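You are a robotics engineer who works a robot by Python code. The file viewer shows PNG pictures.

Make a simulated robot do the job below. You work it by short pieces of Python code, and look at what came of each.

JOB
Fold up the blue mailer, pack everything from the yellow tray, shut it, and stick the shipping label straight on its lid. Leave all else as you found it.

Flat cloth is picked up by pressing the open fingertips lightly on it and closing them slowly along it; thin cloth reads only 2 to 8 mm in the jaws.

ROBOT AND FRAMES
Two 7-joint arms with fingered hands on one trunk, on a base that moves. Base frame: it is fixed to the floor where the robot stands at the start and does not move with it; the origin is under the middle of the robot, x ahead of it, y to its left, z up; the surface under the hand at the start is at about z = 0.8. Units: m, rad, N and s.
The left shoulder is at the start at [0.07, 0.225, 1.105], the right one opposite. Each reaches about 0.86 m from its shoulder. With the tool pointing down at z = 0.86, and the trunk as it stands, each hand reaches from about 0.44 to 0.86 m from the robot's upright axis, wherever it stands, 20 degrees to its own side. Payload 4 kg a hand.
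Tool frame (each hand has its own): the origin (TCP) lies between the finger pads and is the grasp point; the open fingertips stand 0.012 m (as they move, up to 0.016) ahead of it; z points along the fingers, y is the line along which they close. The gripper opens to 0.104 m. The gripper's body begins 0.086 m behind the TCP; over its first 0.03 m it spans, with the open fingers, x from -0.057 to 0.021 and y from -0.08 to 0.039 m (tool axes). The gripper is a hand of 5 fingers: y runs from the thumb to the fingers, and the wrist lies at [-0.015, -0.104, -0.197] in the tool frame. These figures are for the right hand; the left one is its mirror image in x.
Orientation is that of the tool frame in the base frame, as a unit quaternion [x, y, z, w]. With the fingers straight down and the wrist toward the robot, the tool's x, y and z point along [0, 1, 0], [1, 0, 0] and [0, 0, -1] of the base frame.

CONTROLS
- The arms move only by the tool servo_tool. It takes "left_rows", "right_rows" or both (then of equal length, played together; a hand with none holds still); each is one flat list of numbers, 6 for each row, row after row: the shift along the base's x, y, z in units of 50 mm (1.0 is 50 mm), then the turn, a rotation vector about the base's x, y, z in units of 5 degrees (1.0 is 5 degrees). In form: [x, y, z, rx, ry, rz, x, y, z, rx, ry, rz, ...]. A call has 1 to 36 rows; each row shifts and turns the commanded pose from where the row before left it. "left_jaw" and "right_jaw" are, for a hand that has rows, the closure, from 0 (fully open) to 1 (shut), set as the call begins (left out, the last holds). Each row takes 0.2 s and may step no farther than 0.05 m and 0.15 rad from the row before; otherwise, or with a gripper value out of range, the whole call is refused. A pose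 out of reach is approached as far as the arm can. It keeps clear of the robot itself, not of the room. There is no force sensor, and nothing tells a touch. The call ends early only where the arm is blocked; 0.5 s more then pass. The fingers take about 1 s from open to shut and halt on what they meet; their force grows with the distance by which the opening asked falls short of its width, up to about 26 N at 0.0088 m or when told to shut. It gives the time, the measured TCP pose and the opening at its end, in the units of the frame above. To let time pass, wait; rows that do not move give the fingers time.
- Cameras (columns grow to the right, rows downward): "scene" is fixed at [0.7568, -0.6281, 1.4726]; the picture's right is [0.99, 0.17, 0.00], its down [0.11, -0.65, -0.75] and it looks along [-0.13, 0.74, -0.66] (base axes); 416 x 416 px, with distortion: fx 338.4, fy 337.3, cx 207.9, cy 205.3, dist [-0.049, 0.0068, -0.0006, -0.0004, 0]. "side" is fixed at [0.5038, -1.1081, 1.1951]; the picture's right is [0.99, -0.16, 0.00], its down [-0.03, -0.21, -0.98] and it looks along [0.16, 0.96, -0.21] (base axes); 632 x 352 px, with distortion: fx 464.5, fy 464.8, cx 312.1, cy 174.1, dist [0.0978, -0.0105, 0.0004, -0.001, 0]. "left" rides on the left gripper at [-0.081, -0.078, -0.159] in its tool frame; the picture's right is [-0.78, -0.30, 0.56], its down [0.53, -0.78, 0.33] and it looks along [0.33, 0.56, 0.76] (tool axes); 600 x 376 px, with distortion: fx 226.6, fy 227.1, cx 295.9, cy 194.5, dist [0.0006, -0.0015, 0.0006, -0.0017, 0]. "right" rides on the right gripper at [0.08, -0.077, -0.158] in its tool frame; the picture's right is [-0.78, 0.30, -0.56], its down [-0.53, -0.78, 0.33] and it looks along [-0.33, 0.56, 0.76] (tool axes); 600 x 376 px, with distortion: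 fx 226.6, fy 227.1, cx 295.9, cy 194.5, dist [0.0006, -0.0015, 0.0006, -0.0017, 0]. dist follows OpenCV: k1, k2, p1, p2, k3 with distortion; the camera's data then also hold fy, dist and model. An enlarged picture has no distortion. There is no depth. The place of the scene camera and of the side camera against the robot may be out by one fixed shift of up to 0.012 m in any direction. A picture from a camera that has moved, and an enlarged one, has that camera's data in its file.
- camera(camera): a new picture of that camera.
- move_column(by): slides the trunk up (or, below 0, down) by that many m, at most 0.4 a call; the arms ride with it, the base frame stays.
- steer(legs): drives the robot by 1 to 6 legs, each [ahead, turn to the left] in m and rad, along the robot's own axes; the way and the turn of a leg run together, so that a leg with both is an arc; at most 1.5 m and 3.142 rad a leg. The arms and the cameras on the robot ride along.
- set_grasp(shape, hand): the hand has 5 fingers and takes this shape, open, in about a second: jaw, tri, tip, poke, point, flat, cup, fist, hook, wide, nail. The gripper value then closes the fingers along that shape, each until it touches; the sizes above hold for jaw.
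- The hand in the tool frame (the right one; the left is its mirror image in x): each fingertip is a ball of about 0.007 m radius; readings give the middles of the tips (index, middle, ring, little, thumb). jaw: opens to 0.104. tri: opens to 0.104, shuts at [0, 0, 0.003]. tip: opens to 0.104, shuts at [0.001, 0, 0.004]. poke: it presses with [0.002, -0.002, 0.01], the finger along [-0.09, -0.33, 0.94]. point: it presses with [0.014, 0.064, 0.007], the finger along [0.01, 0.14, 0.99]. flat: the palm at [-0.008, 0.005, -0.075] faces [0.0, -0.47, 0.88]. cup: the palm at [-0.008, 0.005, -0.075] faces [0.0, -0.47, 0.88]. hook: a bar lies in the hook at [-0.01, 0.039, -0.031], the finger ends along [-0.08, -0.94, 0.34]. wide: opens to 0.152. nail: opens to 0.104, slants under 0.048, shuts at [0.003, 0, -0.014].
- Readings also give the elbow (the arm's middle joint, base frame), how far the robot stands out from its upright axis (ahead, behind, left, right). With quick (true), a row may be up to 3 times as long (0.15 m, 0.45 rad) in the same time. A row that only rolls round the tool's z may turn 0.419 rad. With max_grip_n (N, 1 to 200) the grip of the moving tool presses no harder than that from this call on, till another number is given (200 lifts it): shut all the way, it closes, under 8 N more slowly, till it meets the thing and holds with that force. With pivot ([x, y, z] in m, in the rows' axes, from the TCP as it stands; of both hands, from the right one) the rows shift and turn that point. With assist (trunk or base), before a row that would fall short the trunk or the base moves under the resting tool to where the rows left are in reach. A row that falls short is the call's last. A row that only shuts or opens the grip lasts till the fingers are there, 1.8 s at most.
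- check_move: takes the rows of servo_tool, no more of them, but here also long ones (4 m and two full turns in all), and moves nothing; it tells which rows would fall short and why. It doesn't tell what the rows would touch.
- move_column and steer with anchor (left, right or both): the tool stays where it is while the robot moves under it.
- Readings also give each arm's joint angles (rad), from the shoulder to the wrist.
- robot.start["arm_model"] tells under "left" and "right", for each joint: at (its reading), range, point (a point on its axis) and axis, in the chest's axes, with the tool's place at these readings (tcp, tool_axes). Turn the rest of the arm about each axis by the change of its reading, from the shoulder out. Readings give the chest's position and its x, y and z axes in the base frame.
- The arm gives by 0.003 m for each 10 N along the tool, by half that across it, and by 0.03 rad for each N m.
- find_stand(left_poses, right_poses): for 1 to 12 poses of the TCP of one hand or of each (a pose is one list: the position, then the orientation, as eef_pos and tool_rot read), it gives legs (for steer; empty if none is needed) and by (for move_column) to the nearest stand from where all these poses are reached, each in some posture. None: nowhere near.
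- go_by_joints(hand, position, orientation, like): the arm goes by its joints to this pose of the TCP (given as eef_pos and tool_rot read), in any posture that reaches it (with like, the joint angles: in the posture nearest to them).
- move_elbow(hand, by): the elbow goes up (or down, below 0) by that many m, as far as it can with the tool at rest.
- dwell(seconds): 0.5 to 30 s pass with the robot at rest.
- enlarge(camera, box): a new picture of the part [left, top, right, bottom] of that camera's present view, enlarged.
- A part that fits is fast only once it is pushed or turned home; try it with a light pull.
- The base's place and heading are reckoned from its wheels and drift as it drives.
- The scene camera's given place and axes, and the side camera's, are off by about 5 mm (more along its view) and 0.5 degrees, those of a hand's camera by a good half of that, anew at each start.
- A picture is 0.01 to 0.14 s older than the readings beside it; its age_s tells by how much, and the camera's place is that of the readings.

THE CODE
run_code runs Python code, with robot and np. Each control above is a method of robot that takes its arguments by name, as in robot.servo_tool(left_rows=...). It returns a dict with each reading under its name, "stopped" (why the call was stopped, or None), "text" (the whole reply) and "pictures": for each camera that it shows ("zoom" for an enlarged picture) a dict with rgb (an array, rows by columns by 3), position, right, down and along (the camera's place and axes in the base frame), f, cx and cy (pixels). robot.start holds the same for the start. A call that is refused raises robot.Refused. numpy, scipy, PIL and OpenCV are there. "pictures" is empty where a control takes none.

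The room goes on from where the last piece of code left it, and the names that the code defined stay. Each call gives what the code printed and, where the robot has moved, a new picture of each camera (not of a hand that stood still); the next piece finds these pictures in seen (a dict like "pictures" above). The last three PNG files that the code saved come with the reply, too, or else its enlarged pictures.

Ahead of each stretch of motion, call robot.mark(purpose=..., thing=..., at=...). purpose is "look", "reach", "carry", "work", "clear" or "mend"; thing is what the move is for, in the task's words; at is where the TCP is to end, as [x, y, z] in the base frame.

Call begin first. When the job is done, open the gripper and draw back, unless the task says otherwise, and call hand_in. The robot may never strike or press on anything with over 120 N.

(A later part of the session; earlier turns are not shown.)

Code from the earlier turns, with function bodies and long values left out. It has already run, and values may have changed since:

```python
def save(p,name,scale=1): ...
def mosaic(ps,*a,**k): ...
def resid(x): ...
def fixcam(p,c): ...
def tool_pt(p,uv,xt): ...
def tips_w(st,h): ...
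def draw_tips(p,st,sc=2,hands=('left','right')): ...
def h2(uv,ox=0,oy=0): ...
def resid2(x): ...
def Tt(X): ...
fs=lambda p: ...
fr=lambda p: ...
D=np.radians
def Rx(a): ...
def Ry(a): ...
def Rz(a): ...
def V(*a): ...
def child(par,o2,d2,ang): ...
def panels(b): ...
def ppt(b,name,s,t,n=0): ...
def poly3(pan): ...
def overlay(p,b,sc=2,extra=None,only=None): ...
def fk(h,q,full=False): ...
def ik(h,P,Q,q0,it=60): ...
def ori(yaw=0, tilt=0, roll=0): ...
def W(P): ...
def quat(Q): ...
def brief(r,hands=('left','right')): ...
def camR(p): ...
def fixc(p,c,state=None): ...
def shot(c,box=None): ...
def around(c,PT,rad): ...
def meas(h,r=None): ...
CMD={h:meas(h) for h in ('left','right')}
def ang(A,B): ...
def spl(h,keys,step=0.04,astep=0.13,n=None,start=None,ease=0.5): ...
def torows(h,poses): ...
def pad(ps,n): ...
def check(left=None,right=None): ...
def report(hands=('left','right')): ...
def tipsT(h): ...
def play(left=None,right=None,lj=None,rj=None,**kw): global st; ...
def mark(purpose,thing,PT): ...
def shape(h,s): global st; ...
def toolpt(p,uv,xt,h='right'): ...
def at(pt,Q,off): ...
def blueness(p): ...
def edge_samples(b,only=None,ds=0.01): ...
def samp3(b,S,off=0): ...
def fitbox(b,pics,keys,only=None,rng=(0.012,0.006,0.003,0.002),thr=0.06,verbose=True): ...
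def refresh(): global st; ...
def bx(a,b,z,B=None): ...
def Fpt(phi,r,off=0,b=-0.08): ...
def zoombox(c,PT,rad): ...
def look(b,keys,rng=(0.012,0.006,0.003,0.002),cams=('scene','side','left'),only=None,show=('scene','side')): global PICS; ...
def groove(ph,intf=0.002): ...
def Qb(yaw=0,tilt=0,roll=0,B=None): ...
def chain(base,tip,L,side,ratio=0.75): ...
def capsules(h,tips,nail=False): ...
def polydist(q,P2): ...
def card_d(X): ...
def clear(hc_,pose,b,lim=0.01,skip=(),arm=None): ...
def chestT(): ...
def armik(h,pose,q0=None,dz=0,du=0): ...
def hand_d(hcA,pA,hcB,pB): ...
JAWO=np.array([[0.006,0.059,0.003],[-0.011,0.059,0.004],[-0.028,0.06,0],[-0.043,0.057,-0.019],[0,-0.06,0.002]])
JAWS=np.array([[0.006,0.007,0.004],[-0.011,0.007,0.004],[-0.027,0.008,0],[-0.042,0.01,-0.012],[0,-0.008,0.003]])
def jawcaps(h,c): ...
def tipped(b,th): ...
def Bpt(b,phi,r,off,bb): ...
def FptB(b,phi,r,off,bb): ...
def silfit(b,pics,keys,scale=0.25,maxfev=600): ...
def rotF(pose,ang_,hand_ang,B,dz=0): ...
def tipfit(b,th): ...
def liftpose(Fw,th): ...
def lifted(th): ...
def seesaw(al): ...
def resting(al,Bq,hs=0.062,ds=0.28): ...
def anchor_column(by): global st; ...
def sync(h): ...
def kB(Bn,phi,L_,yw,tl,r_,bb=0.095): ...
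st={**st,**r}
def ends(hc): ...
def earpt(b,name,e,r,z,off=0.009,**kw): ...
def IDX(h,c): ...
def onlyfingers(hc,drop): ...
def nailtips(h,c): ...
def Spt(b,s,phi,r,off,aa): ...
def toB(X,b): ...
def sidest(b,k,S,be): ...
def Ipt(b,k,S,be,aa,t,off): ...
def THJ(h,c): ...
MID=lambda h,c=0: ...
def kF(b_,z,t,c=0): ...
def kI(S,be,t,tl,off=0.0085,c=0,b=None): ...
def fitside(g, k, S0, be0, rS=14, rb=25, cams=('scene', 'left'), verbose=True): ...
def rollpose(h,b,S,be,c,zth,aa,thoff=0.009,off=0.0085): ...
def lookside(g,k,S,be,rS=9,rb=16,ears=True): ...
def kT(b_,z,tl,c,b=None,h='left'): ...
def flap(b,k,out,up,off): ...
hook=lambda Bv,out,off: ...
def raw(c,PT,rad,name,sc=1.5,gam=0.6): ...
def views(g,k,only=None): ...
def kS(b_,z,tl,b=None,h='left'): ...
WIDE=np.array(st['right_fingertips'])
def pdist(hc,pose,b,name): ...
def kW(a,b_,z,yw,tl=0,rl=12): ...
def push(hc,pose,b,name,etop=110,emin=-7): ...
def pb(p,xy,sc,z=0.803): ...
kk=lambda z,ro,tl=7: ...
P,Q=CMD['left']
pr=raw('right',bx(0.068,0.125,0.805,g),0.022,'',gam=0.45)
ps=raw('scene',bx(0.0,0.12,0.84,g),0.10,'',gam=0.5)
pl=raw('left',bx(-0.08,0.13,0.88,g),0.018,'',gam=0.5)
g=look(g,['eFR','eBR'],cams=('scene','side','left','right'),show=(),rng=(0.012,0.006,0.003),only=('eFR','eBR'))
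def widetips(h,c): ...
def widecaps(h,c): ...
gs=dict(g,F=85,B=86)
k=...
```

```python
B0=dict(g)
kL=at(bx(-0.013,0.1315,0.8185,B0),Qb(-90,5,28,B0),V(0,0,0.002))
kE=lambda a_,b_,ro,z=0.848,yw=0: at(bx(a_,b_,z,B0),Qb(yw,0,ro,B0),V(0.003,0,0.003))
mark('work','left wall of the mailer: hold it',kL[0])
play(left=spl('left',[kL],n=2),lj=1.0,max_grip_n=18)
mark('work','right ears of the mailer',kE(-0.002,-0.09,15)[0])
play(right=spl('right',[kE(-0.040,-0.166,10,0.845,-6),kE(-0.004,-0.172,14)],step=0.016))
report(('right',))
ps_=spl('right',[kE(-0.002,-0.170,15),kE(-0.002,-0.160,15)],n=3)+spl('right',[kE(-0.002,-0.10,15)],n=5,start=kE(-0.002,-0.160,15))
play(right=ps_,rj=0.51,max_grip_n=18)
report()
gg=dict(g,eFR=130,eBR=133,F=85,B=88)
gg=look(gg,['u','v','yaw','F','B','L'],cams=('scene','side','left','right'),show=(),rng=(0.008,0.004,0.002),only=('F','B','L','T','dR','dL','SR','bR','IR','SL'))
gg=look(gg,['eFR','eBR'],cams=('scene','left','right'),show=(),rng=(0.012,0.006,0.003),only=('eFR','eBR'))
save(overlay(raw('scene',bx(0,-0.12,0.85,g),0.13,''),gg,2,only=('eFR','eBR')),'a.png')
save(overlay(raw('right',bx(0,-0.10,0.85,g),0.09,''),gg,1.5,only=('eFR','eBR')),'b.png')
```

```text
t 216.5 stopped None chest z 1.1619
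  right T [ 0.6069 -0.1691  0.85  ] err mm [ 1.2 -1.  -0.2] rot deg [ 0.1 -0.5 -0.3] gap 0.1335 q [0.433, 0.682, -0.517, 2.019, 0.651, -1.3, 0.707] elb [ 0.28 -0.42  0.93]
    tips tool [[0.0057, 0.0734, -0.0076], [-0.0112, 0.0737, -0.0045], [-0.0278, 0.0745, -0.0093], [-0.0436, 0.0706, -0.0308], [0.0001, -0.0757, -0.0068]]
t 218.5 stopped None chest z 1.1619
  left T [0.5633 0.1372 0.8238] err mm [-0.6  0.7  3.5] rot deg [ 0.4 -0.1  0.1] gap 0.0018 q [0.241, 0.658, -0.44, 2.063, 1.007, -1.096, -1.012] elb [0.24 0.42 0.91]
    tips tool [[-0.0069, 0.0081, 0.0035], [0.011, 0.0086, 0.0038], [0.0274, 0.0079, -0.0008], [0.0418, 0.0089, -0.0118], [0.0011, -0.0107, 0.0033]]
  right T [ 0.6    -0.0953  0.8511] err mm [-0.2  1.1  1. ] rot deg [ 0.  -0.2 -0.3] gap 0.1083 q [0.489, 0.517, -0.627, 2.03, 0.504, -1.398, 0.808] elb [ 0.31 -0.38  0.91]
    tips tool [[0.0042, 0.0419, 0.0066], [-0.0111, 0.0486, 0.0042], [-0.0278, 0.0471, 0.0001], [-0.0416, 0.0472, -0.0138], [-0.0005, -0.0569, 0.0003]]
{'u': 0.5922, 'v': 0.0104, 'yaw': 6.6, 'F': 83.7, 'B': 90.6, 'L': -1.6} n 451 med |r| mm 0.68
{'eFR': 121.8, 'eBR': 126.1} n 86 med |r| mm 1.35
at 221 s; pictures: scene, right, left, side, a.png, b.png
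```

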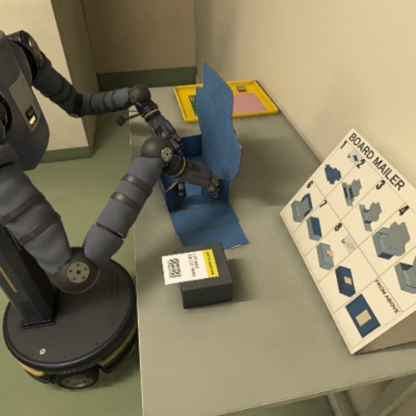

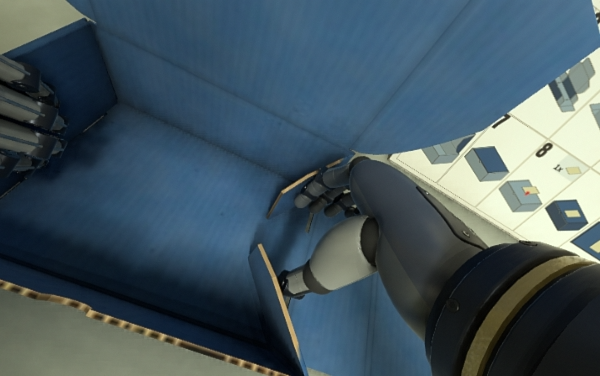

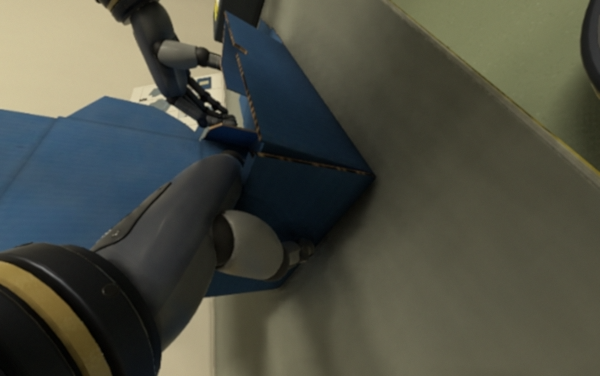

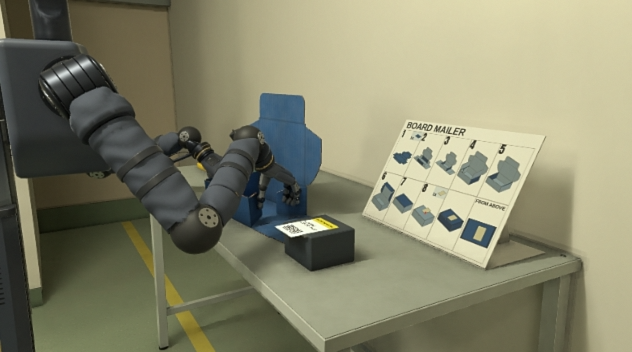

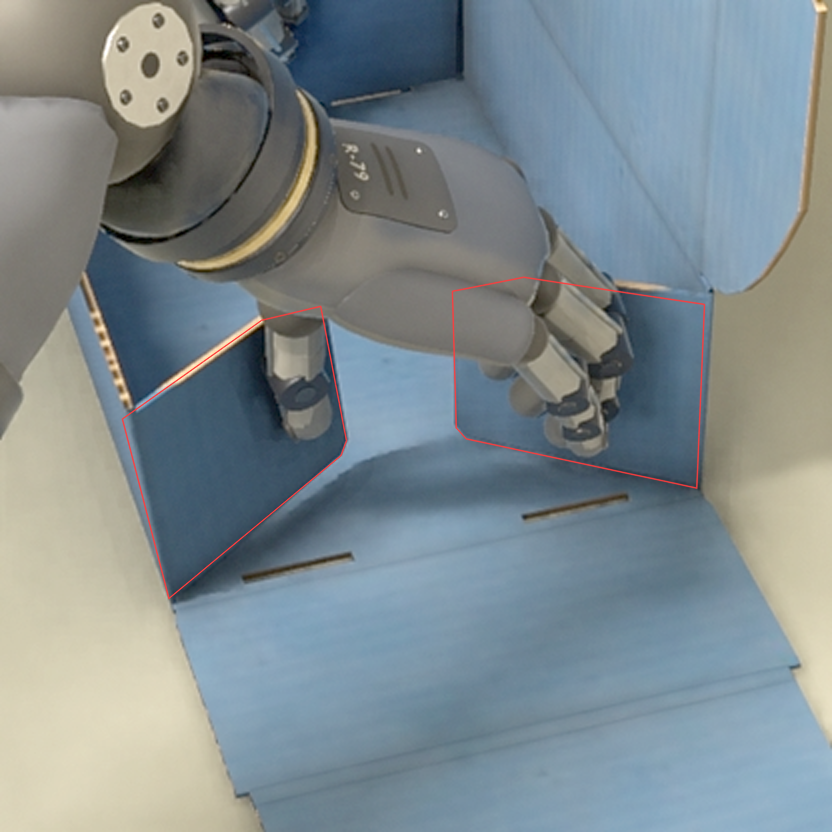

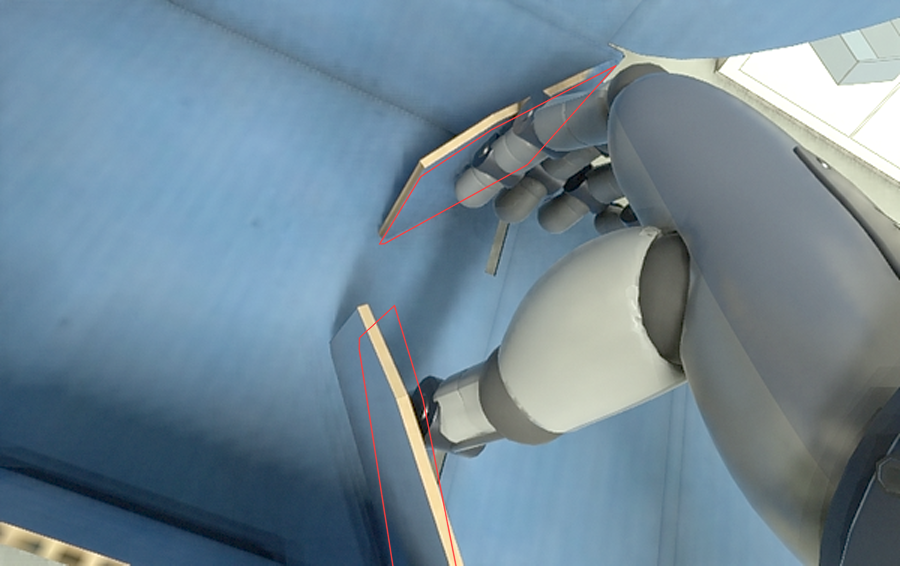

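```python
g=dict(gg); 
print([ (j['range']) for j in robot.start['arm_model']['right']['joints']] if 'joints' in robot.start['arm_model']['right'] else robot.start['arm_model']['right'])
def test(B,du=0,dz=0):
    S=lambda s,be: sidest(B,'R',s,be)
    Rk=[at(bx(0.04,-0.27,0.81,B),Qb(90,20,0,B),MID('right')),
        at(bx(-0.045,-0.305,0.787,B),Qb(90,40,0,B),MID('right')),
        at(bx(-0.04,-0.27,0.855,B),Qb(90,25,0,B),MID('right')),
        at(bx(-0.03,-0.22,0.825,B),Qb(90,5,0,B),MID('right')),
        at(bx(-0.02,-0.145,0.875,B),Qb(90,25,0,B),MID('right')),
        at(bx(-0.02,-0.147,0.874,B),Qb(90,68,0,B),THJ('right',0.3)),
        at(bx(-0.015,-0.13,0.835,B),Qb(90,1,0,B),V(0,0,0)),
        at(bx(-0.015,-0.13,0.82,B),Qb(90,5,-28,B),V(0,0,0))]
    q=None
    for k in Rk:
        q,e,arm=armik('right',k,q,dz=dz,du=du); print('  R',np.round(k[0],3),np.round(q,2),round(e,4),np.round(arm,2).tolist())
    Lk=[at(bx(-0.013,0.1315,0.822,B),Qb(-90,5,28,B),V(0,0,0.002)),at(bx(-0.02,-0.03,0.81,B),Qb(-85,9,0,B),V(0,-0.083,-0.014)),at(bx(-0.02,0.035,0.81,B),Qb(-85,9,0,B),V(0,-0.083,-0.014)),at(bx(-0.02,0.035,0.81,B),Qb(-30,35,0,B),V(0,-0.083,-0.014))]
    q=None
    for k in Lk:
        q,e,arm=armik('left',k,q,dz=dz,du=du); print('  L',np.round(k[0],3),np.round(q,2),round(e,4),np.round(arm,2).tolist())
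for B,du in ((dict(g,u=0.545,v=0.10,yaw=-25),0),(dict(g,u=0.545,v=0.10,yaw=-25),-0.12),(dict(g,u=0.585,v=0.19,yaw=0),0)):
    print(B['u'],B['v'],B['yaw'],du); test(B,du)
```

```text
{'at': [1.65719, 0.62204, -1.05139, 2.00085, -1.92475, 1.89473, -1.93993], 'range': [[-1.15192, 2.96706], [-0.40143, 2.56563], [-2.56563, 2.56563], [0.03491, 2.51327], [-2.86234, 2.86234], [-2.00713, 2.00713], [-3.00197, 3.00197]], 'point': [[0.0698, -0.1551, 0.0001], [0.0698, -0.2251, 0.0001], [0.15, -0.2828, 0.007], [0.3462, -0.4033, 0.034], [0.3728, -0.3203, 0.0854], [0.39, -0.1339, 0.1824], [0.4231, -0.1339, 0.1384]], 'axis': [[0.0, -1.0, -0.0001], [0.0864, 0.0001, -0.9963], [0.8096, -0.5827, 0.0702], [-0.3632, -0.4034, 0.8398], [0.0815, 0.8842, 0.46], [-0.7447, 0.3608, -0.5615], [0.602, -0.0001, -0.7985]], 'slides': [False, False, False, False, False, False, False], 'tcp': [0.4945, -0.1189, -0.0149], 'tool_axes': [[0.0, 1.0, -0.0001], [1.0, 0.0, 0.0002], [0.0002, -0.0001, -1.0]]}
0.545 0.1 -25 0
  R [ 0.433 -0.208  0.794] [-0.2   1.31 -0.46  2.14  1.94 -0.41 -1.17] 0.0 [[0.15, -0.54, 1.07], [0.38, -0.36, 0.94]]
  R [ 0.345 -0.196  0.752] [-0.69  0.35  0.31  1.98  1.86 -1.23 -1.69] 0.0 [[-0.03, -0.34, 0.91], [0.27, -0.39, 0.84]]
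  R [ 0.361 -0.173  0.834] [-0.64  0.48  0.3   2.4   1.48 -1.17 -1.06] 0.0 [[-0.0, -0.38, 0.92], [0.3, -0.34, 0.97]]
  R [ 0.39  -0.136  0.824] [-0.14  0.86 -0.33  2.46  0.97 -1.14 -0.3 ] 0.0 [[0.14, -0.47, 0.94], [0.35, -0.25, 1.01]]
  R [ 0.432 -0.068  0.854] [-0.07  0.77 -0.42  2.37  1.06 -0.82 -0.42] 0.0 [[0.16, -0.45, 0.92], [0.37, -0.24, 0.99]]
  R [ 0.471 -0.012  0.916] [-0.25  0.22 -0.16  2.08  1.9  -0.86 -1.5 ] 0.0 [[0.09, -0.29, 0.84], [0.39, -0.22, 0.89]]
  R [ 0.476 -0.011  0.835] [ 0.56  0.53 -0.92  2.16  0.81 -1.31  0.04] 0.0 [[0.32, -0.38, 0.92], [0.44, -0.12, 1.03]]
  R [ 0.476 -0.011  0.82 ] [ 0.44  0.54 -1.13  2.3   0.12 -1.26  0.04] 0.0 [[0.29, -0.38, 0.9], [0.36, -0.09, 0.99]]
  L [0.588 0.225 0.824] [ 0.52  0.85 -0.56  1.61  1.75 -1.32 -1.87] 0.0 [[0.28, 0.47, 0.98], [0.57, 0.37, 1.0]]
  L [0.485 0.002 0.809] [ 0.77  0.52 -1.06  1.75  1.56 -1.23 -0.99] 0.0 [[0.36, 0.37, 0.96], [0.55, 0.12, 0.99]]
  L [0.513 0.061 0.809] [ 0.81  0.63 -1.05  1.68  1.7  -1.26 -1.15] 0.0 [[0.36, 0.41, 0.98], [0.57, 0.18, 0.99]]
  L [0.585 0.078 0.846] [ 0.43  0.85 -0.83  1.94  1.3  -0.35 -0.45] 0.0 [[0.26, 0.46, 0.96], [0.48, 0.25, 0.95]]
0.545 0.1 -25 -0.12
  R [ 0.433 -0.208  0.794] [ 0.21  0.96 -0.49  1.8   1.74 -0.81 -1.02] 0.0 [[0.09, -0.49, 0.97], [0.38, -0.36, 0.94]]
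  R [ 0.345 -0.196  0.752] [-0.31  0.49  0.1   1.77  1.86 -1.12 -1.56] 0.0 [[-0.04, -0.38, 0.88], [0.27, -0.39, 0.84]]
  R [ 0.361 -0.173  0.834] [-0.17  0.76 -0.05  2.12  1.53 -0.98 -0.9 ] 0.0 [[0.01, -0.45, 0.92], [0.3, -0.34, 0.97]]
  R [ 0.39  -0.136  0.824] [ 0.36  0.83 -0.6   2.1   1.15 -1.11 -0.36] 0.0 [[0.13, -0.46, 0.95], [0.35, -0.25, 1.01]]
  R [ 0.432 -0.068  0.854] [ 0.34  0.7  -0.58  2.    1.28 -0.84 -0.53] 0.0 [[0.14, -0.43, 0.92], [0.37, -0.24, 0.99]]
  R [ 0.471 -0.012  0.916] [ 0.11  0.15 -0.15  1.72  1.89 -0.93 -1.47] 0.0 [[0.09, -0.27, 0.84], [0.39, -0.22, 0.89]]
  R [ 0.476 -0.011  0.835] [ 0.78  0.45 -0.92  1.73  1.01 -1.2  -0.19] 0.0 [[0.26, -0.35, 0.95], [0.44, -0.12, 1.03]]
  R [ 0.476 -0.011  0.82 ] [ 0.67  0.5  -1.08  1.96  0.39 -1.06 -0.08] 0.0 [[0.23, -0.37, 0.93], [0.36, -0.09, 0.99]]
  L [0.588 0.225 0.824] [ 0.9   0.58 -0.7   0.99  1.71 -1.45 -2.09] 0.0 [[0.26, 0.4, 1.0], [0.57, 0.37, 1.0]]
  L [0.485 0.002 0.809] [ 0.96  0.32 -1.05  1.2   1.69 -1.34 -1.29] 0.0 [[0.3, 0.31, 0.99], [0.55, 0.12, 0.99]]
  L [0.513 0.061 0.809] [ 1.    0.38 -1.04  1.08  1.77 -1.41 -1.43] 0.0 [[0.3, 0.33, 1.0], [0.57, 0.18, 0.99]]
  L [0.585 0.078 0.846] [ 0.59  0.55 -0.67  1.48  1.58 -0.61 -0.87] 0.0 [[0.21, 0.39, 0.93], [0.48, 0.25, 0.95]]
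0.585 0.19 0 0
  R [ 0.614 -0.137  0.794] [ 0.65  0.6  -0.67  1.33  1.77 -1.28 -1.34] 0.0 [[0.33, -0.4, 0.95], [0.63, -0.3, 0.94]]
  R [ 0.529 -0.163  0.752] [ 0.24  0.55 -0.29  1.33  1.95 -1.43 -1.67] 0.0 [[0.24, -0.39, 0.89], [0.54, -0.37, 0.84]]
  R [ 0.534 -0.135  0.834] [ 0.38  0.71 -0.46  1.71  1.79 -1.27 -1.2 ] 0.0 [[0.26, -0.43, 0.93], [0.55, -0.31, 0.97]]
  R [ 0.544 -0.089  0.824] [ 0.72  0.7  -0.89  1.79  1.49 -1.2  -0.81] 0.0 [[0.34, -0.42, 0.97], [0.56, -0.21, 1.01]]
  R [ 0.554 -0.01   0.854] [ 0.62  0.55 -0.77  1.7   1.65 -1.07 -0.96] 0.0 [[0.33, -0.38, 0.93], [0.57, -0.19, 0.99]]
  R [0.565 0.058 0.916] [ 0.35  0.1  -0.31  1.44  1.99 -1.24 -1.48] 0.0 [[0.28, -0.25, 0.86], [0.58, -0.16, 0.89]]
  R [0.57  0.06  0.835] [ 0.95  0.3  -1.11  1.55  1.3  -1.19 -0.55] 0.0 [[0.42, -0.31, 0.98], [0.58, -0.05, 1.03]]
  R [0.57 0.06 0.82] [ 0.78  0.43 -1.18  1.86  0.76 -0.9  -0.5 ] 0.0 [[0.38, -0.35, 0.95], [0.5, -0.06, 0.99]]
  L [0.571 0.322 0.824] [ 0.11  0.98 -0.15  1.76  1.68 -1.12 -1.66] 0.0 [[0.19, 0.5, 0.98], [0.5, 0.44, 1.0]]
  L [0.572 0.076 0.809] [ 0.65  0.6  -0.8   1.68  1.44 -1.17 -0.84] 0.0 [[0.33, 0.4, 0.95], [0.58, 0.21, 0.99]]
  L [0.572 0.141 0.809] [ 0.64  0.75 -0.78  1.66  1.59 -1.16 -0.98] 0.0 [[0.31, 0.44, 0.97], [0.58, 0.28, 0.99]]
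  L [0.631 0.187 0.846] [ 0.09  0.74 -0.35  1.97  0.73 -0.47 -0.  ] 0.0 [[0.19, 0.44, 0.92], [0.47, 0.3, 0.95]]
at 221 s; pictures: none, as the robot has not moved
```

```python
def cw(cj): return 1-0.104*(1-cj)/0.152
BT=dict(B0,u=0.547,v=0.095,yaw=-25,eFR=70,eBR=70,F=84.4,B=90)
def lerpB(s,A=B0,Bq=BT):
    c=dict(Bq); 
    for k_ in ('u','v','yaw'): c[k_]=A[k_]+(Bq[k_]-A[k_])*s
    return c
def relpose(rel,b): 
    R_=Rz(D(b['yaw'])); return (V(b['u'],b['v'],0)+R_@rel[0],R_@rel[1])
def torel(p,b):
    R_=Rz(-D(b['yaw'])); return (R_@(p[0]-V(b['u'],b['v'],0)),R_@p[1])
Z=dict(u=0,v=0,yaw=0)
RA=spl('right',[kE(-0.003,-0.090,15)],n=2)+spl('right',[kE(-0.003,-0.13,15),kE(-0.003,-0.178,13,0.853)],start=kE(-0.003,-0.090,15),n=4)
r0=torel(RA[-1],B0)
rk=[at(bx(-0.012,-0.215,0.872,Z),Qb(22,3,7,Z),V(0,0,0)),at(bx(-0.012,-0.27,0.862,Z),Qb(62,10,2,Z),V(0,0,0)),at(bx(0.0,-0.25,0.832,Z),Qb(90,13,0,Z),MID('right'))]
n=14
Rrel=spl('right',rk,start=r0,n=n); print(len(Rrel)); n=len(Rrel)
t=np.arange(1,n+1)/n; s_=np.clip(t*1.15,0,1); s_=0.4*s_+0.6*(3*s_**2-2*s_**3)
lrel=torel((kL[0]+V(0,0,0.003),kL[1]),B0)
LB=[relpose(lrel,lerpB(s)) for s in s_]; RB=[relpose(r,lerpB(s)) for r,s in zip(Rrel,s_)]
cR=jawcaps('right',0); cL=capsules('left',st['left_fingertips']); qr=None; ql=None
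for s,pl_,pr_ in zip(s_,LB,RB):
    b=lerpB(s); qr,e,ar=armik('right',pr_,qr); ql,e2,al=armik('left',pl_,ql)
    cor=[np.round(ppt(b,'IR',x,0.084)[:2],3).tolist() for x in (-0.0835,0.0835)]
    print(round(s,2),np.round(pr_[0],3),clear(cR,pr_,b,0.015,arm=ar),clear(cL,pl_,b,0.015,skip=('SL','bL','IL','eFL','eBL'),arm=al),cor,np.round(qr[[3,5]],2))
check(left=[CMD['left']]*len(RA)+LB,right=RA+RB)
```

```text
14
0.04 [ 0.599 -0.179  0.861] [] ['floor/idx2 8', 'floor/th2 11', 'table/idx2 11', 'table/th2 13'] [[0.531, -0.302], [0.697, -0.289]] [ 2.05 -1.21]
0.11 [ 0.587 -0.182  0.867] [] ['floor/idx2 8', 'floor/th2 11', 'table/idx2 11', 'table/th2 13'] [[0.517, -0.295], [0.684, -0.287]] [ 2.09 -1.14]
0.19 [ 0.572 -0.184  0.871] [] ['floor/idx2 8', 'floor/th2 11', 'table/idx2 11', 'table/th2 13'] [[0.5, -0.284], [0.667, -0.284]] [ 2.15 -1.09]
0.28 [ 0.556 -0.184  0.872] [] ['floor/idx2 8', 'floor/th2 11', 'table/idx2 11', 'table/th2 13'] [[0.48, -0.271], [0.647, -0.279]] [ 2.2  -1.05]
0.38 [ 0.539 -0.184  0.871] [] ['floor/idx2 8', 'floor/th2 11', 'table/idx2 11', 'table/th2 13'] [[0.459, -0.256], [0.626, -0.274]] [ 2.25 -0.98]
0.49 [ 0.52  -0.182  0.87 ] [] ['floor/idx2 8', 'floor/th2 11', 'table/idx2 11', 'table/th2 13'] [[0.438, -0.24], [0.603, -0.267]] [ 2.31 -0.91]
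0.6 [ 0.5   -0.179  0.868] [] ['floor/idx2 8', 'floor/th2 11', 'table/idx2 11', 'table/th2 13'] [[0.417, -0.223], [0.58, -0.259]] [ 2.36 -0.85]
0.7 [ 0.479 -0.175  0.866] [] ['floor/idx2 8', 'floor/th2 11', 'table/idx2 11', 'table/th2 13'] [[0.397, -0.205], [0.558, -0.25]] [ 2.41 -0.78]
0.79 [ 0.46  -0.171  0.863] [] ['floor/idx2 8', 'floor/th2 11', 'table/idx2 11', 'table/th2 13'] [[0.379, -0.188], [0.537, -0.241]] [ 2.45 -0.72]
0.88 [ 0.441 -0.168  0.859] [] ['floor/idx2 8', 'floor/th2 11', 'table/idx2 11', 'table/th2 13'] [[0.363, -0.172], [0.519, -0.233]] [ 2.48 -0.65]
0.95 [ 0.426 -0.167  0.852] [] ['floor/idx2 8', 'floor/th2 11', 'table/idx2 11', 'table/th2 13'] [[0.351, -0.159], [0.504, -0.225]] [ 2.48 -0.56]
0.99 [ 0.414 -0.167  0.842] [] ['floor/idx2 8', 'floor/th2 11', 'table/idx2 11', 'table/th2 13'] [[0.342, -0.15], [0.494, -0.22]] [ 2.46 -0.48]
1.0 [ 0.409 -0.173  0.832] [] ['floor/idx2 8', 'floor/th2 11', 'table/idx2 11', 'table/th2 13'] [[0.341, -0.148], [0.493, -0.219]] [ 2.41 -0.4 ]
1.0 [ 0.407 -0.18   0.823] [] ['floor/idx2 8', 'floor/th2 11', 'table/idx2 11', 'table/th2 13'] [[0.341, -0.148], [0.493, -0.219]] [ 2.35 -0.37]
check(20 rows): every row is in reach
at 221 s; pictures: scene, right, side
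```

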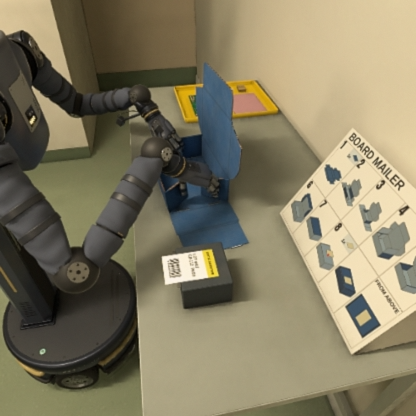

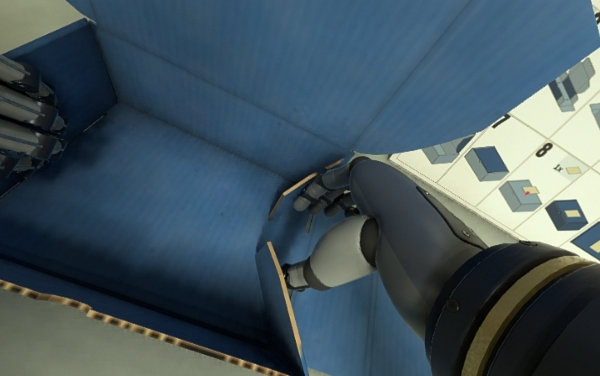

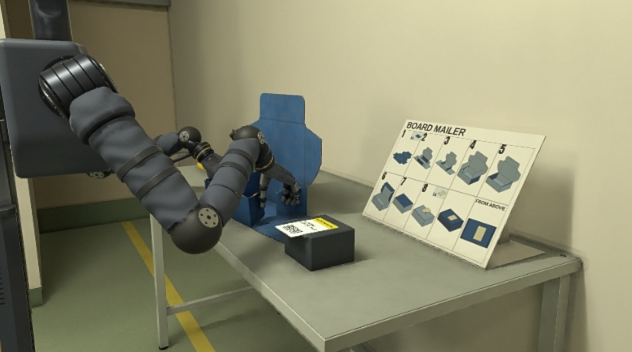

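```python
mark('work','right ears of the mailer',RA[1][0])
play(right=RA)
mark('carry','blue mailer: bring its right panel over the table edge',LB[-1][0])
play(left=LB,right=RB,rj=cw(0))
report()
g=dict(BT)
g=look(g,['u','v','yaw','F','B','L'],cams=('scene','side','left','right'),show=(),rng=(0.015,0.008,0.004,0.002),only=('F','B','L','T','dR','dL','SR','bR','IR','SL'))
g=look(g,['eFR','eBR'],cams=('scene','left','right'),show=(),rng=(0.01,0.005,0.003),only=('eFR','eBR'))
save(overlay(raw('scene',bx(0,-0.08,0.85,g),0.26,''),g,2.2),'a.png')
save(overlay(raw('right',bx(0,-0.15,0.85,g),0.13,''),g,1.6),'b.png')
```

```text
t 226.7 stopped None chest z 1.1618
  left T [0.5896 0.2203 0.8225] err mm [-0.4  0.1 -0.8] rot deg [ 0.1 -0.2  0.1] gap 0.0018 q [0.461, 0.763, -0.419, 1.621, 1.646, -1.414, -1.845] elb [0.28 0.45 0.95]
    tips tool [[-0.004, 0.0089, 0.0043], [0.0104, 0.0079, 0.0041], [0.0261, 0.0072, 0.0012], [0.0422, 0.0084, -0.0123], [0.0011, -0.0107, 0.0033]]
  right T [ 0.4066 -0.1804  0.8223] err mm [-0.1 -0.5 -0.3] rot deg [ 0.5 -0.3 -0.2] gap 0.1035 q [-0.017, 1.391, -0.623, 2.356, 1.335, -0.431, -0.461] elb [ 0.17 -0.55  1.09]
    tips tool [[0.0054, 0.0572, 0.0036], [-0.011, 0.0584, 0.0045], [-0.0277, 0.0592, 0.0004], [-0.0433, 0.0565, -0.019], [0.0001, -0.059, 0.0012]]
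{'u': 0.5534, 'v': 0.0961, 'yaw': -22.1, 'F': 84.5, 'B': 90.4, 'L': -1.4} n 575 med |r| mm 1.10
{'eFR': 70.7, 'eBR': 78.7} n 52 med |r| mm 1.31
at 227 s; pictures: scene, right, left, side, a.png, b.png
```

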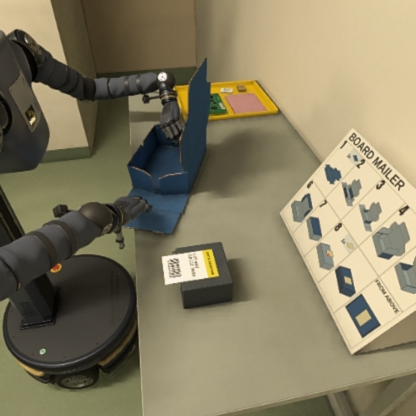

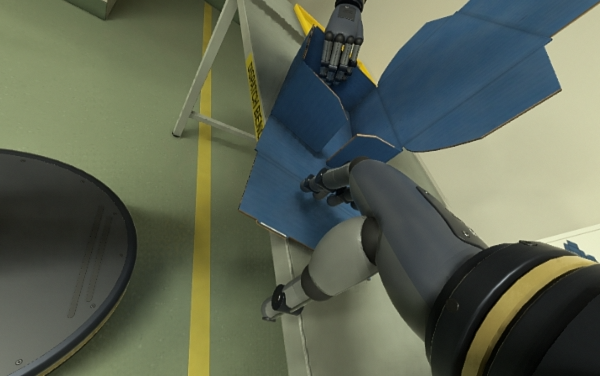

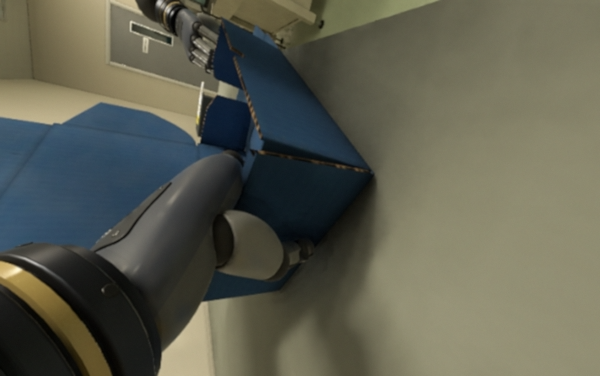

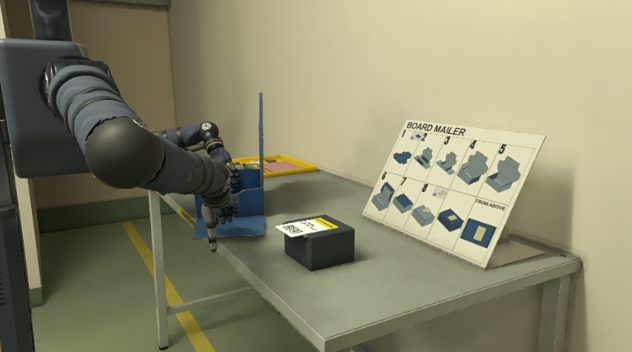

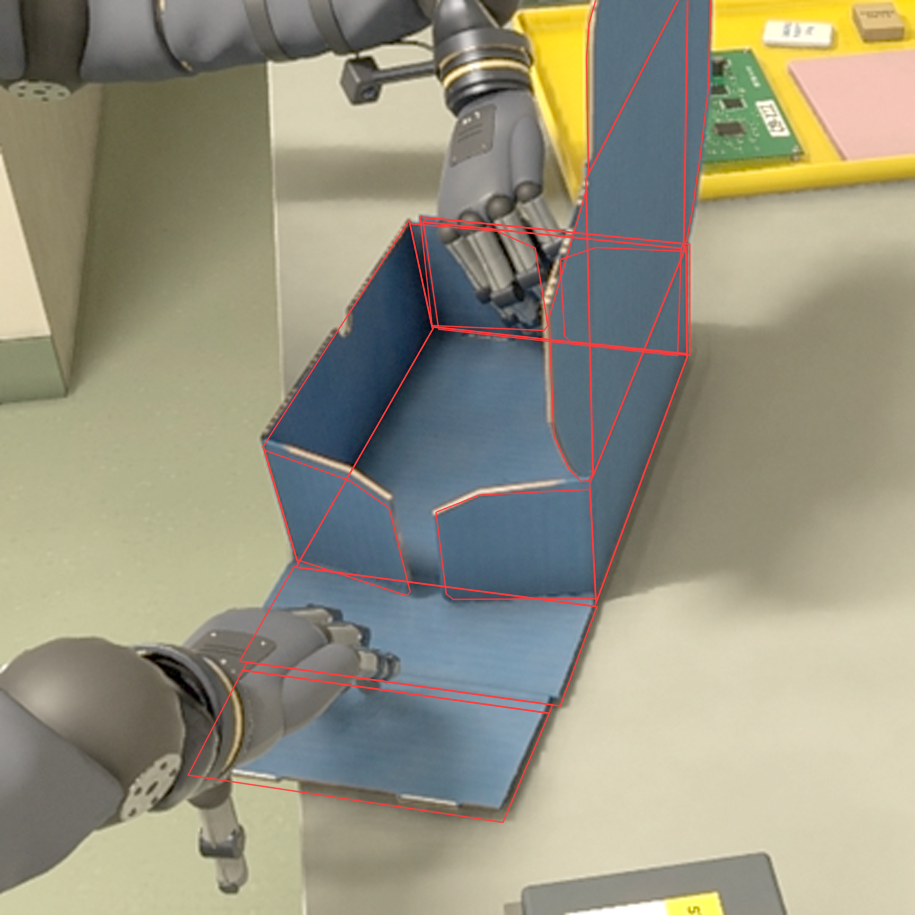

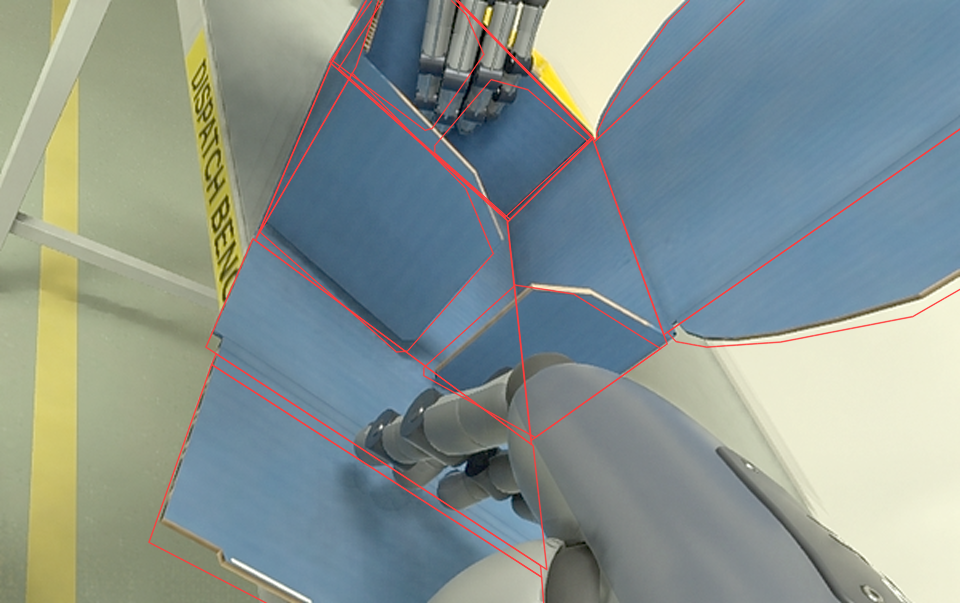

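```python
g['roll']=-1.0; g['z']=0.804
gq=look(g,['u','v','yaw','roll','z','F','B','L','SR'],cams=('scene','side','left','right'),show=(),rng=(0.008,0.004,0.002),only=('F','B','L','T','dR','dL','SR','bR','IR','SL'))
gq=look(gq,['eFR','eBR'],cams=('scene','left','right'),show=(),rng=(0.01,0.005,0.003),only=('eFR','eBR'))
save(overlay(raw('scene',bx(0,-0.08,0.85,g),0.26,''),gq,2.2),'a.png')
save(overlay(raw('right',bx(0,-0.15,0.85,g),0.13,''),gq,1.6),'b.png')
```

```text
{'u': 0.5528, 'v': 0.0958, 'yaw': -22.3, 'roll': -0.9, 'z': 0.8038, 'F': 84.8, 'B': 90.6, 'L': -1.9, 'SR': 0.5} n 650 med |r| mm 0.72
{'eFR': 70.9, 'eBR': 71.8} n 101 med |r| mm 0.76
at 227 s; pictures: a.png, b.png
```

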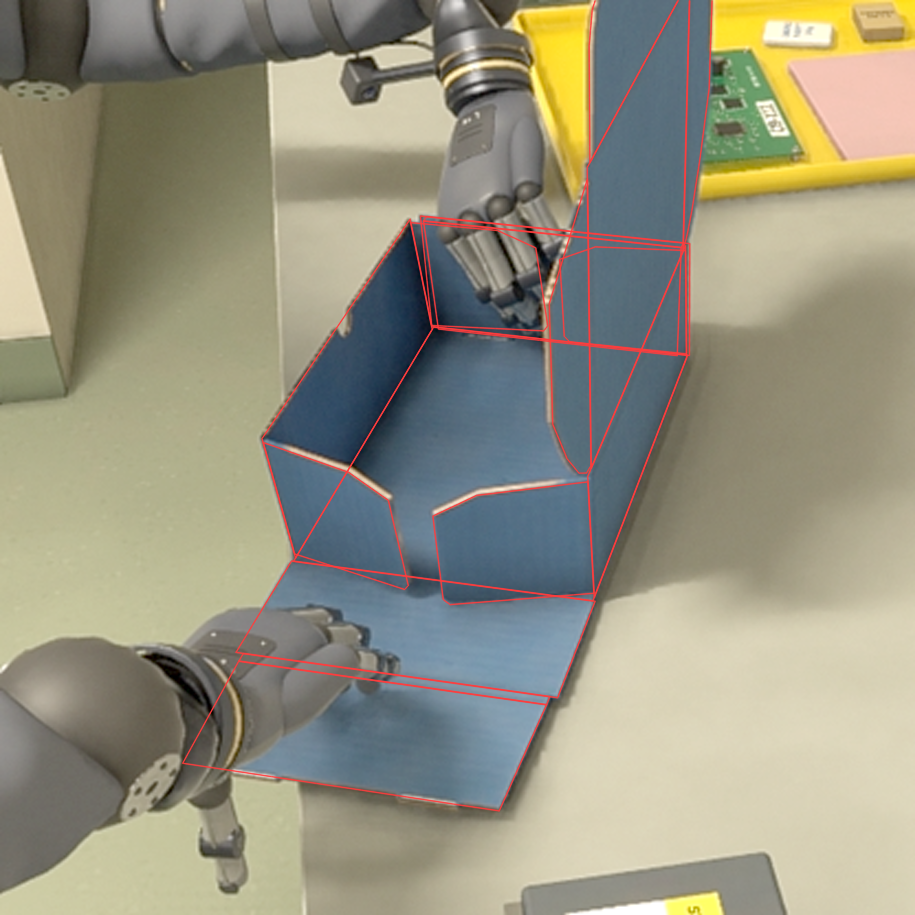

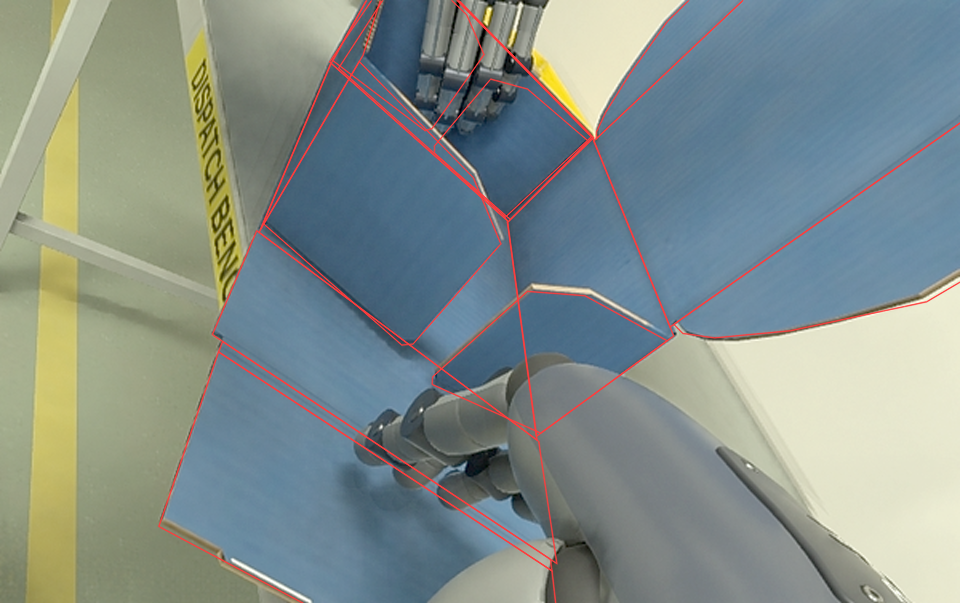

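```python
g=dict(gq,roll=0,z=0.8015,SR=0); B0=dict(g)
ea=Rz(D(B0['yaw']))@V(1,0,0); eb=Rz(D(B0['yaw']))@V(0,1,0)
TH=THJ('left',0)
kH=lambda b_,z,tl,yw=-90,a_=-0.021,ro=0: at(bx(a_,b_,z,B0),Qb(yw,tl,ro,B0),TH)
print(toB(CMD['left'][0],B0))
P,Q=CMD['left']
Lk=[(P+V(0,0,0.02)-0.008*ea,Qb(-90,4,24,B0)),kH(0.185,0.897,2,ro=10,a_=-0.026),kH(0.12,0.908,0,ro=2),kH(-0.02,0.902,0),kH(-0.058,0.885,2),kH(-0.062,0.835,5),kH(-0.056,0.818,6)]
Lp1=spl('left',Lk,step=0.04)
Lp2=spl('left',[kH(-0.02,0.817,6),kH(0.0,0.815,6),kH(0.002,0.802,6.5)],start=Lp1[-1],step=0.02)
Rh=at(bx(-0.012,-0.258,0.8062,B0),Qb(90,12,0,B0),MID('right'))
LO=jawcaps('left',0); RO=jawcaps('right',0); gs=dict(B0,F=84.5,B=85)
print('R',clear(RO,Rh,B0,0.015,arm=armik('right',Rh)[2]))
q=None
for p in Lp1:
    q,e,arm=armik('left',p,q); print(np.round(toB(p[0],B0),3),clear(LO,p,B0,0.012,arm=arm),hand_d(LO,p,RO,Rh),np.round(q[[3,5]],2))
for p in Lp2: print(np.round(toB(p[0],B0),3),push(LO,p,gs,'eFR',etop=135),push(LO,p,gs,'eBR',etop=135),push(LO,p,B0,'eBR',etop=135),clear(LO,p,B0,0.008,skip=('eFR','eBR')))
check(left=Lp1+Lp2,right=[Rh])
```

```text
[-0.01274725  0.12922869  0.82325918]
R ['IR/mid2 -4', 'IR/idx2 -3', 'table/mid2 -1', 'table/idx2 0']
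[-0.021  0.129  0.843] [] mid1/mid1 307 [ 1.68 -1.32]
[-0.024  0.128  0.871] [] mid1/mid1 309 [ 1.68 -1.36]
[-0.026  0.126  0.898] [] mid1/mid1 313 [ 1.65 -1.41]
[-0.026  0.107  0.906] [] mid1/mid1 297 [ 1.66 -1.43]
[-0.021  0.061  0.91 ] [] mid1/mid0 253 [ 1.69 -1.41]
[-0.02   0.022  0.91 ] [] mid1/mid0 215 [ 1.74 -1.37]
[-0.02  -0.017  0.908] [] mid1/mid0 178 [ 1.79 -1.33]
[-0.021 -0.055  0.906] [] mid2/mid0 142 [ 1.82 -1.3 ]
[-0.021 -0.092  0.902] ['eFR/idx2 12'] mid2/mid0 106 [ 1.84 -1.26]
[-0.021 -0.119  0.886] [] mid2/mid0 76 [ 1.83 -1.23]
[-0.021 -0.121  0.854] ['eFR/idx1 5', 'eFR/idx0 9'] mid1/mid0 64 [ 1.79 -1.2 ]
[-0.021 -0.115  0.826] ['floor/th2 8', 'eFR/idx0 -10', 'eFR/idx1 -7', 'eBR/ring_f1 2', 'eBR/ring_f0 3', 'table/th2 11'] mid1/mid1 64 [ 1.75 -1.19]
[-0.021 -0.1    0.826] (98, 'idx0', [0.081, 0.064, -0.008]) (83, 'lit1', [0.075, 0.075, -0.006]) (82, 'lit1', [0.077, 0.068, -0.008]) ['floor/th2 7']
[-0.021 -0.081  0.825] (113, 'idx0', [0.076, 0.066, -0.009]) (98, 'lit1', [0.075, 0.073, -0.007]) (98, 'lit1', [0.077, 0.066, -0.008]) ['floor/th2 7']
[-0.021 -0.061  0.824] (127, 'idx0', [0.074, 0.074, -0.008]) (113, 'lit1', [0.073, 0.077, -0.007]) (115, 'lit1', [0.075, 0.069, -0.008]) ['floor/th2 5']
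[-0.021 -0.057  0.811] (133, 'idx0', [0.071, 0.077, -0.008]) (124, 'lit0', [0.071, 0.082, -0.008]) (125, 'lit0', [0.078, 0.075, -0.006]) ['floor/th2 -8', 'floor/mid2 3', 'table/th2 -5', 'table/mid2 6']
check(16 rows): every row is in reach
at 227 s; pictures: scene, side
```

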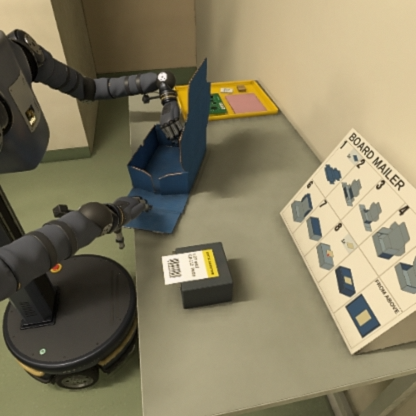

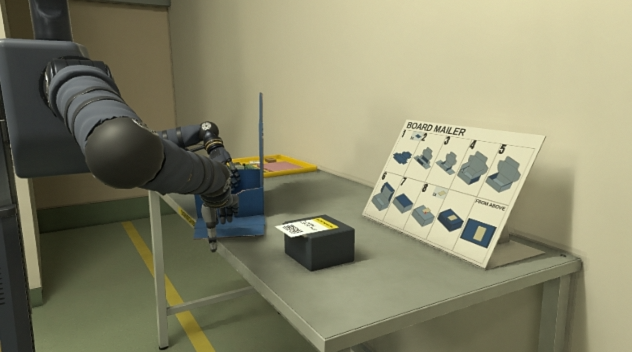

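```python
for tl in (10,14,18):
  for b_ in (-0.016,-0.008):
    p=kH(b_,0.809,tl,a_=-0.018)
    print(tl,b_,np.round(toB(p[0]+p[1]@MID('left'),B0),3),push(LO,p,gs,'eFR',etop=135),push(LO,p,gs,'eBR',etop=135),push(LO,p,B0,'eBR',etop=135),[ (S,clear(LO,p,sidest(B0,'R',S,35),0.004,skip=('eFR','eBR','floor','table'))) for S in (78,86)])
print('exit')
for tl,yw in ((14,-90),(20,-90),(26,-90),(32,-89),(36,-82),(38,-65),(38,-40),(38,-15),(38,8)):
    p=kH(-0.010,0.809,tl,yw,a_=-0.018); q,e,arm=armik('left',p)
    print(tl,yw,np.round(toB(p[0]+p[1]@MID('left'),B0),3),push(LO,p,gs,'eFR',etop=135,emin=85)[:2],push(LO,p,gs,'eBR',etop=135,emin=85)[:2],clear(LO,p,dict(sidest(gs,'R',80,35),B=90),0.012,skip=('eFR','eBR','floor','table'),arm=arm),np.round(q,2))
```

```text
10 -0.016 [-0.007 -0.134  0.828] (121, 'idx0', [0.074, 0.072, -0.01]) (109, 'lit0', [0.079, 0.072, -0.007]) (109, 'lit1', [0.081, 0.064, -0.007]) [(78, ['SR/mid2 -3', 'SR/mid1 -3']), (86, ['SR/mid1 -9', 'SR/mid2 -8', 'bR/mid0 3'])]
10 -0.008 [-0.007 -0.126  0.828] (125, 'idx0', [0.074, 0.075, -0.009]) (113, 'lit1', [0.074, 0.073, -0.007]) (115, 'lit1', [0.076, 0.065, -0.009]) [(78, []), (86, ['SR/mid1 -1', 'SR/mid2 -0'])]
14 -0.016 [-0.007 -0.132  0.836] (121, 'idx0', [0.075, 0.074, -0.008]) (109, 'lit1', [0.077, 0.072, -0.007]) (109, 'lit1', [0.079, 0.064, -0.007]) [(78, ['SR/mid2 0', 'SR/idx2 1']), (86, ['SR/mid1 -6', 'SR/mid2 -5'])]
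14 -0.008 [-0.007 -0.124  0.836] (125, 'idx0', [0.075, 0.077, -0.008]) (115, 'lit1', [0.077, 0.074, -0.007]) (115, 'lit1', [0.079, 0.066, -0.007]) [(78, []), (86, ['SR/mid1 2', 'SR/mid2 3'])]
18 -0.016 [-0.007 -0.13   0.844] (121, 'idx0', [0.077, 0.075, -0.007]) (109, 'lit1', [0.075, 0.072, -0.008]) (109, 'lit2', [0.076, 0.064, -0.007]) [(78, ['SR/mid2 4']), (86, ['SR/mid2 -2', 'SR/mid1 -2'])]
18 -0.008 [-0.007 -0.122  0.844] (125, 'idx0', [0.073, 0.077, -0.009]) (115, 'lit1', [0.075, 0.074, -0.008]) (116, 'lit2', [0.076, 0.066, -0.008]) [(78, []), (86, [])]
exit
14 -90 [-0.007 -0.126  0.836] (124, 'idx0') (113, 'lit1') ['SR/mid2 5', 'SR/idx2 5'] [ 0.76  0.56 -0.95  1.65  1.73 -1.33 -1.18]
20 -90 [-0.007 -0.123  0.848] (124, 'idx0') (113, 'lit2') ['SR/mid2 10', 'SR/idx2 11'] [ 0.71  0.55 -0.87  1.61  1.8  -1.36 -1.26]
26 -90 [-0.007 -0.118  0.859] (122, 'idx1') (115, 'lit2') [] [ 0.66  0.54 -0.8   1.56  1.88 -1.39 -1.33]
32 -89 [-0.005 -0.112  0.87 ] (119, 'idx1') (109, 'ring_f2') [] [ 0.61  0.52 -0.71  1.52  1.93 -1.43 -1.38]
36 -82 [ 0.006 -0.105  0.877] (109, 'idx2') (116, 'ring_f2') ['F/fore 8', 'eFL/fore 10', 'SL/fore 7', 'bL/fore 8', 'IL/fore 10'] [ 0.5   0.5  -0.59  1.56  1.91 -1.38 -1.35]
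38 -65 [ 0.032 -0.091  0.881] (85, None) (136, 'ring_f2') ['F/fore 5', 'eFL/fore 8', 'SL/fore 4', 'SL/wrist 9', 'bL/fore 5', 'bL/wrist 9', 'IL/fore 6', 'IL/wrist 10'] [ 0.31  0.49 -0.42  1.72  1.76 -1.17 -1.2 ]
38 -40 [ 0.062 -0.063  0.881] (85, None) (136, 'idx2') ['F/ring 7', 'B/ring_f2 9', 'L/ring_f2 9', 'L/lit2 11'] [ 0.13  0.54 -0.4   1.96  1.4  -0.74 -0.84]
38 -15 [ 0.077 -0.024  0.881] (85, None) (85, None) ['F/ring 1', 'B/ring_f2 1', 'B/mid2 4', 'L/ring_f2 1', 'L/mid2 5'] [-0.07  0.36 -0.33  2.13  0.6  -0.63 -0.26]
38 8 [0.075 0.014 0.881] (85, None) (85, None) ['F/ring 3', 'B/idx2 4', 'B/mid2 6', 'L/idx2 5', 'L/mid2 7'] [-0.18  0.13 -0.36  2.19 -0.17 -0.68  0.22]
at 227 s; pictures: none, as the robot has not moved
```

```python
for a_,yw in ((-0.040,-79),(-0.038,-81)):
  for b_ in (-0.022,-0.014):
    p=kH(b_,0.809,14,yw,a_=a_)
    print(a_,yw,b_,np.round([toB(p[0]+p[1]@(t_*V(-1,1,1)),B0) for t_ in JAWO[[0,3]]],3).tolist(),push(LO,p,gs,'eFR',etop=135),push(LO,p,gs,'eBR',etop=135),push(LO,p,B0,'eBR',etop=135),[ (S,clear(LO,p,sidest(B0,'R',S,35),0.004,skip=('eFR','eBR','floor','table'))) for S in (70,78)])
print('exit')
for tl,yw,ro in ((14,-80,0),(22,-82,4),(30,-84,9),(31,-76,9),(31,-62,7),(30,-40,3),(30,-15,0),(29,8,-4)):
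    p=kH(-0.018,0.809,tl,yw,a_=-0.039,ro=ro); q,e,arm=armik('left',p)
    print(tl,yw,np.round(toB(p[0]+p[1]@MID('left'),B0),3),push(LO,p,gs,'eFR',etop=125,emin=85)[:2],push(LO,p,gs,'eBR',etop=125,emin=85)[:2],push(LO,p,B0,'eBR',etop=125,emin=85)[:2],clear(LO,p,dict(sidest(gs,'R',80,35),B=90),0.012,skip=('eFR','eBR','floor','table'),arm=arm),np.round(q,2))
for be in (40,60,80,100,120,140): print(be,clear(LO,p,sidest(B0,'R',89,be),0.03,skip=('eFR','eBR','floor','table','F','B','L')))
```

```text
-0.04 -79 -0.022 [[-0.024, -0.137, 0.837], [0.023, -0.12, 0.858]] (121, 'idx0', [0.08, 0.066, -0.009]) (110, 'lit1', [0.072, 0.075, -0.009]) (110, 'lit1', [0.079, 0.068, -0.006]) [(70, ['SR/idx2 1', 'SR/mid2 3']), (78, ['SR/idx2 -4', 'SR/mid2 -2'])]
-0.04 -79 -0.014 [[-0.024, -0.129, 0.837], [0.023, -0.112, 0.858]] (125, 'idx0', [0.076, 0.069, -0.01]) (115, 'lit1', [0.072, 0.078, -0.007]) (116, 'lit1', [0.074, 0.069, -0.009]) [(70, []), (78, ['SR/idx2 4'])]
-0.038 -81 -0.022 [[-0.026, -0.137, 0.837], [0.021, -0.122, 0.858]] (121, 'idx0', [0.08, 0.065, -0.008]) (109, 'lit1', [0.072, 0.076, -0.009]) (109, 'lit1', [0.079, 0.069, -0.007]) [(70, ['SR/idx2 0', 'SR/mid2 2']), (78, ['SR/idx2 -5', 'SR/mid2 -3'])]
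-0.038 -81 -0.014 [[-0.026, -0.129, 0.837], [0.021, -0.114, 0.858]] (125, 'idx0', [0.076, 0.068, -0.009]) (113, 'lit1', [0.072, 0.078, -0.008]) (115, 'lit1', [0.074, 0.07, -0.009]) [(70, []), (78, ['SR/idx2 3'])]
exit
14 -80 [-0.008 -0.13   0.836] (123, 'idx0') (112, 'lit1') (112, 'lit1') ['SR/idx2 -2', 'SR/mid2 1'] [ 0.64  0.6  -0.86  1.8   1.59 -1.23 -0.99]
22 -82 [-0.016 -0.127  0.852] (126, 'idx0') (108, 'lit2') (108, 'lit2') ['SR/idx2 5', 'SR/mid2 7'] [ 0.53  0.6  -0.74  1.79  1.7  -1.24 -1.18]
30 -84 [-0.026 -0.121  0.868] (126, 'idx1') (85, None) (85, None) [] [ 0.43  0.59 -0.62  1.77  1.81 -1.28 -1.39]
31 -76 [-0.013 -0.118  0.87 ] (126, 'idx1') (85, None) (85, None) [] [ 0.35  0.58 -0.54  1.83  1.73 -1.19 -1.31]
31 -62 [ 0.013 -0.107  0.869] (112, 'idx1') (121, 'ring_f2') (124, 'ring_f2') [] [ 0.25  0.59 -0.49  1.93  1.56 -1.01 -1.09]
30 -40 [ 0.046 -0.079  0.867] (85, None) (126, 'idx2') (126, 'idx2') [] [ 0.15  0.59 -0.49  2.07  1.13 -0.78 -0.59]
30 -15 [ 0.064 -0.034  0.867] (85, None) (85, None) (85, None) [] [-0.03  0.39 -0.39  2.19  0.47 -0.81 -0.09]
29 8 [0.063 0.011 0.864] (85, None) (85, None) (85, None) [] [-0.11  0.22 -0.41  2.24 -0.09 -0.91  0.33]
40 ['IR/cam 29']
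60 ['IR/palm 27', 'IR/ring 29']
80 ['IR/palm 15', 'IR/th0 19']
100 ['IR/th0 18', 'IR/th1 24']
120 ['IR/th0 29']
140 []
at 227 s; pictures: none, as the robot has not moved
```

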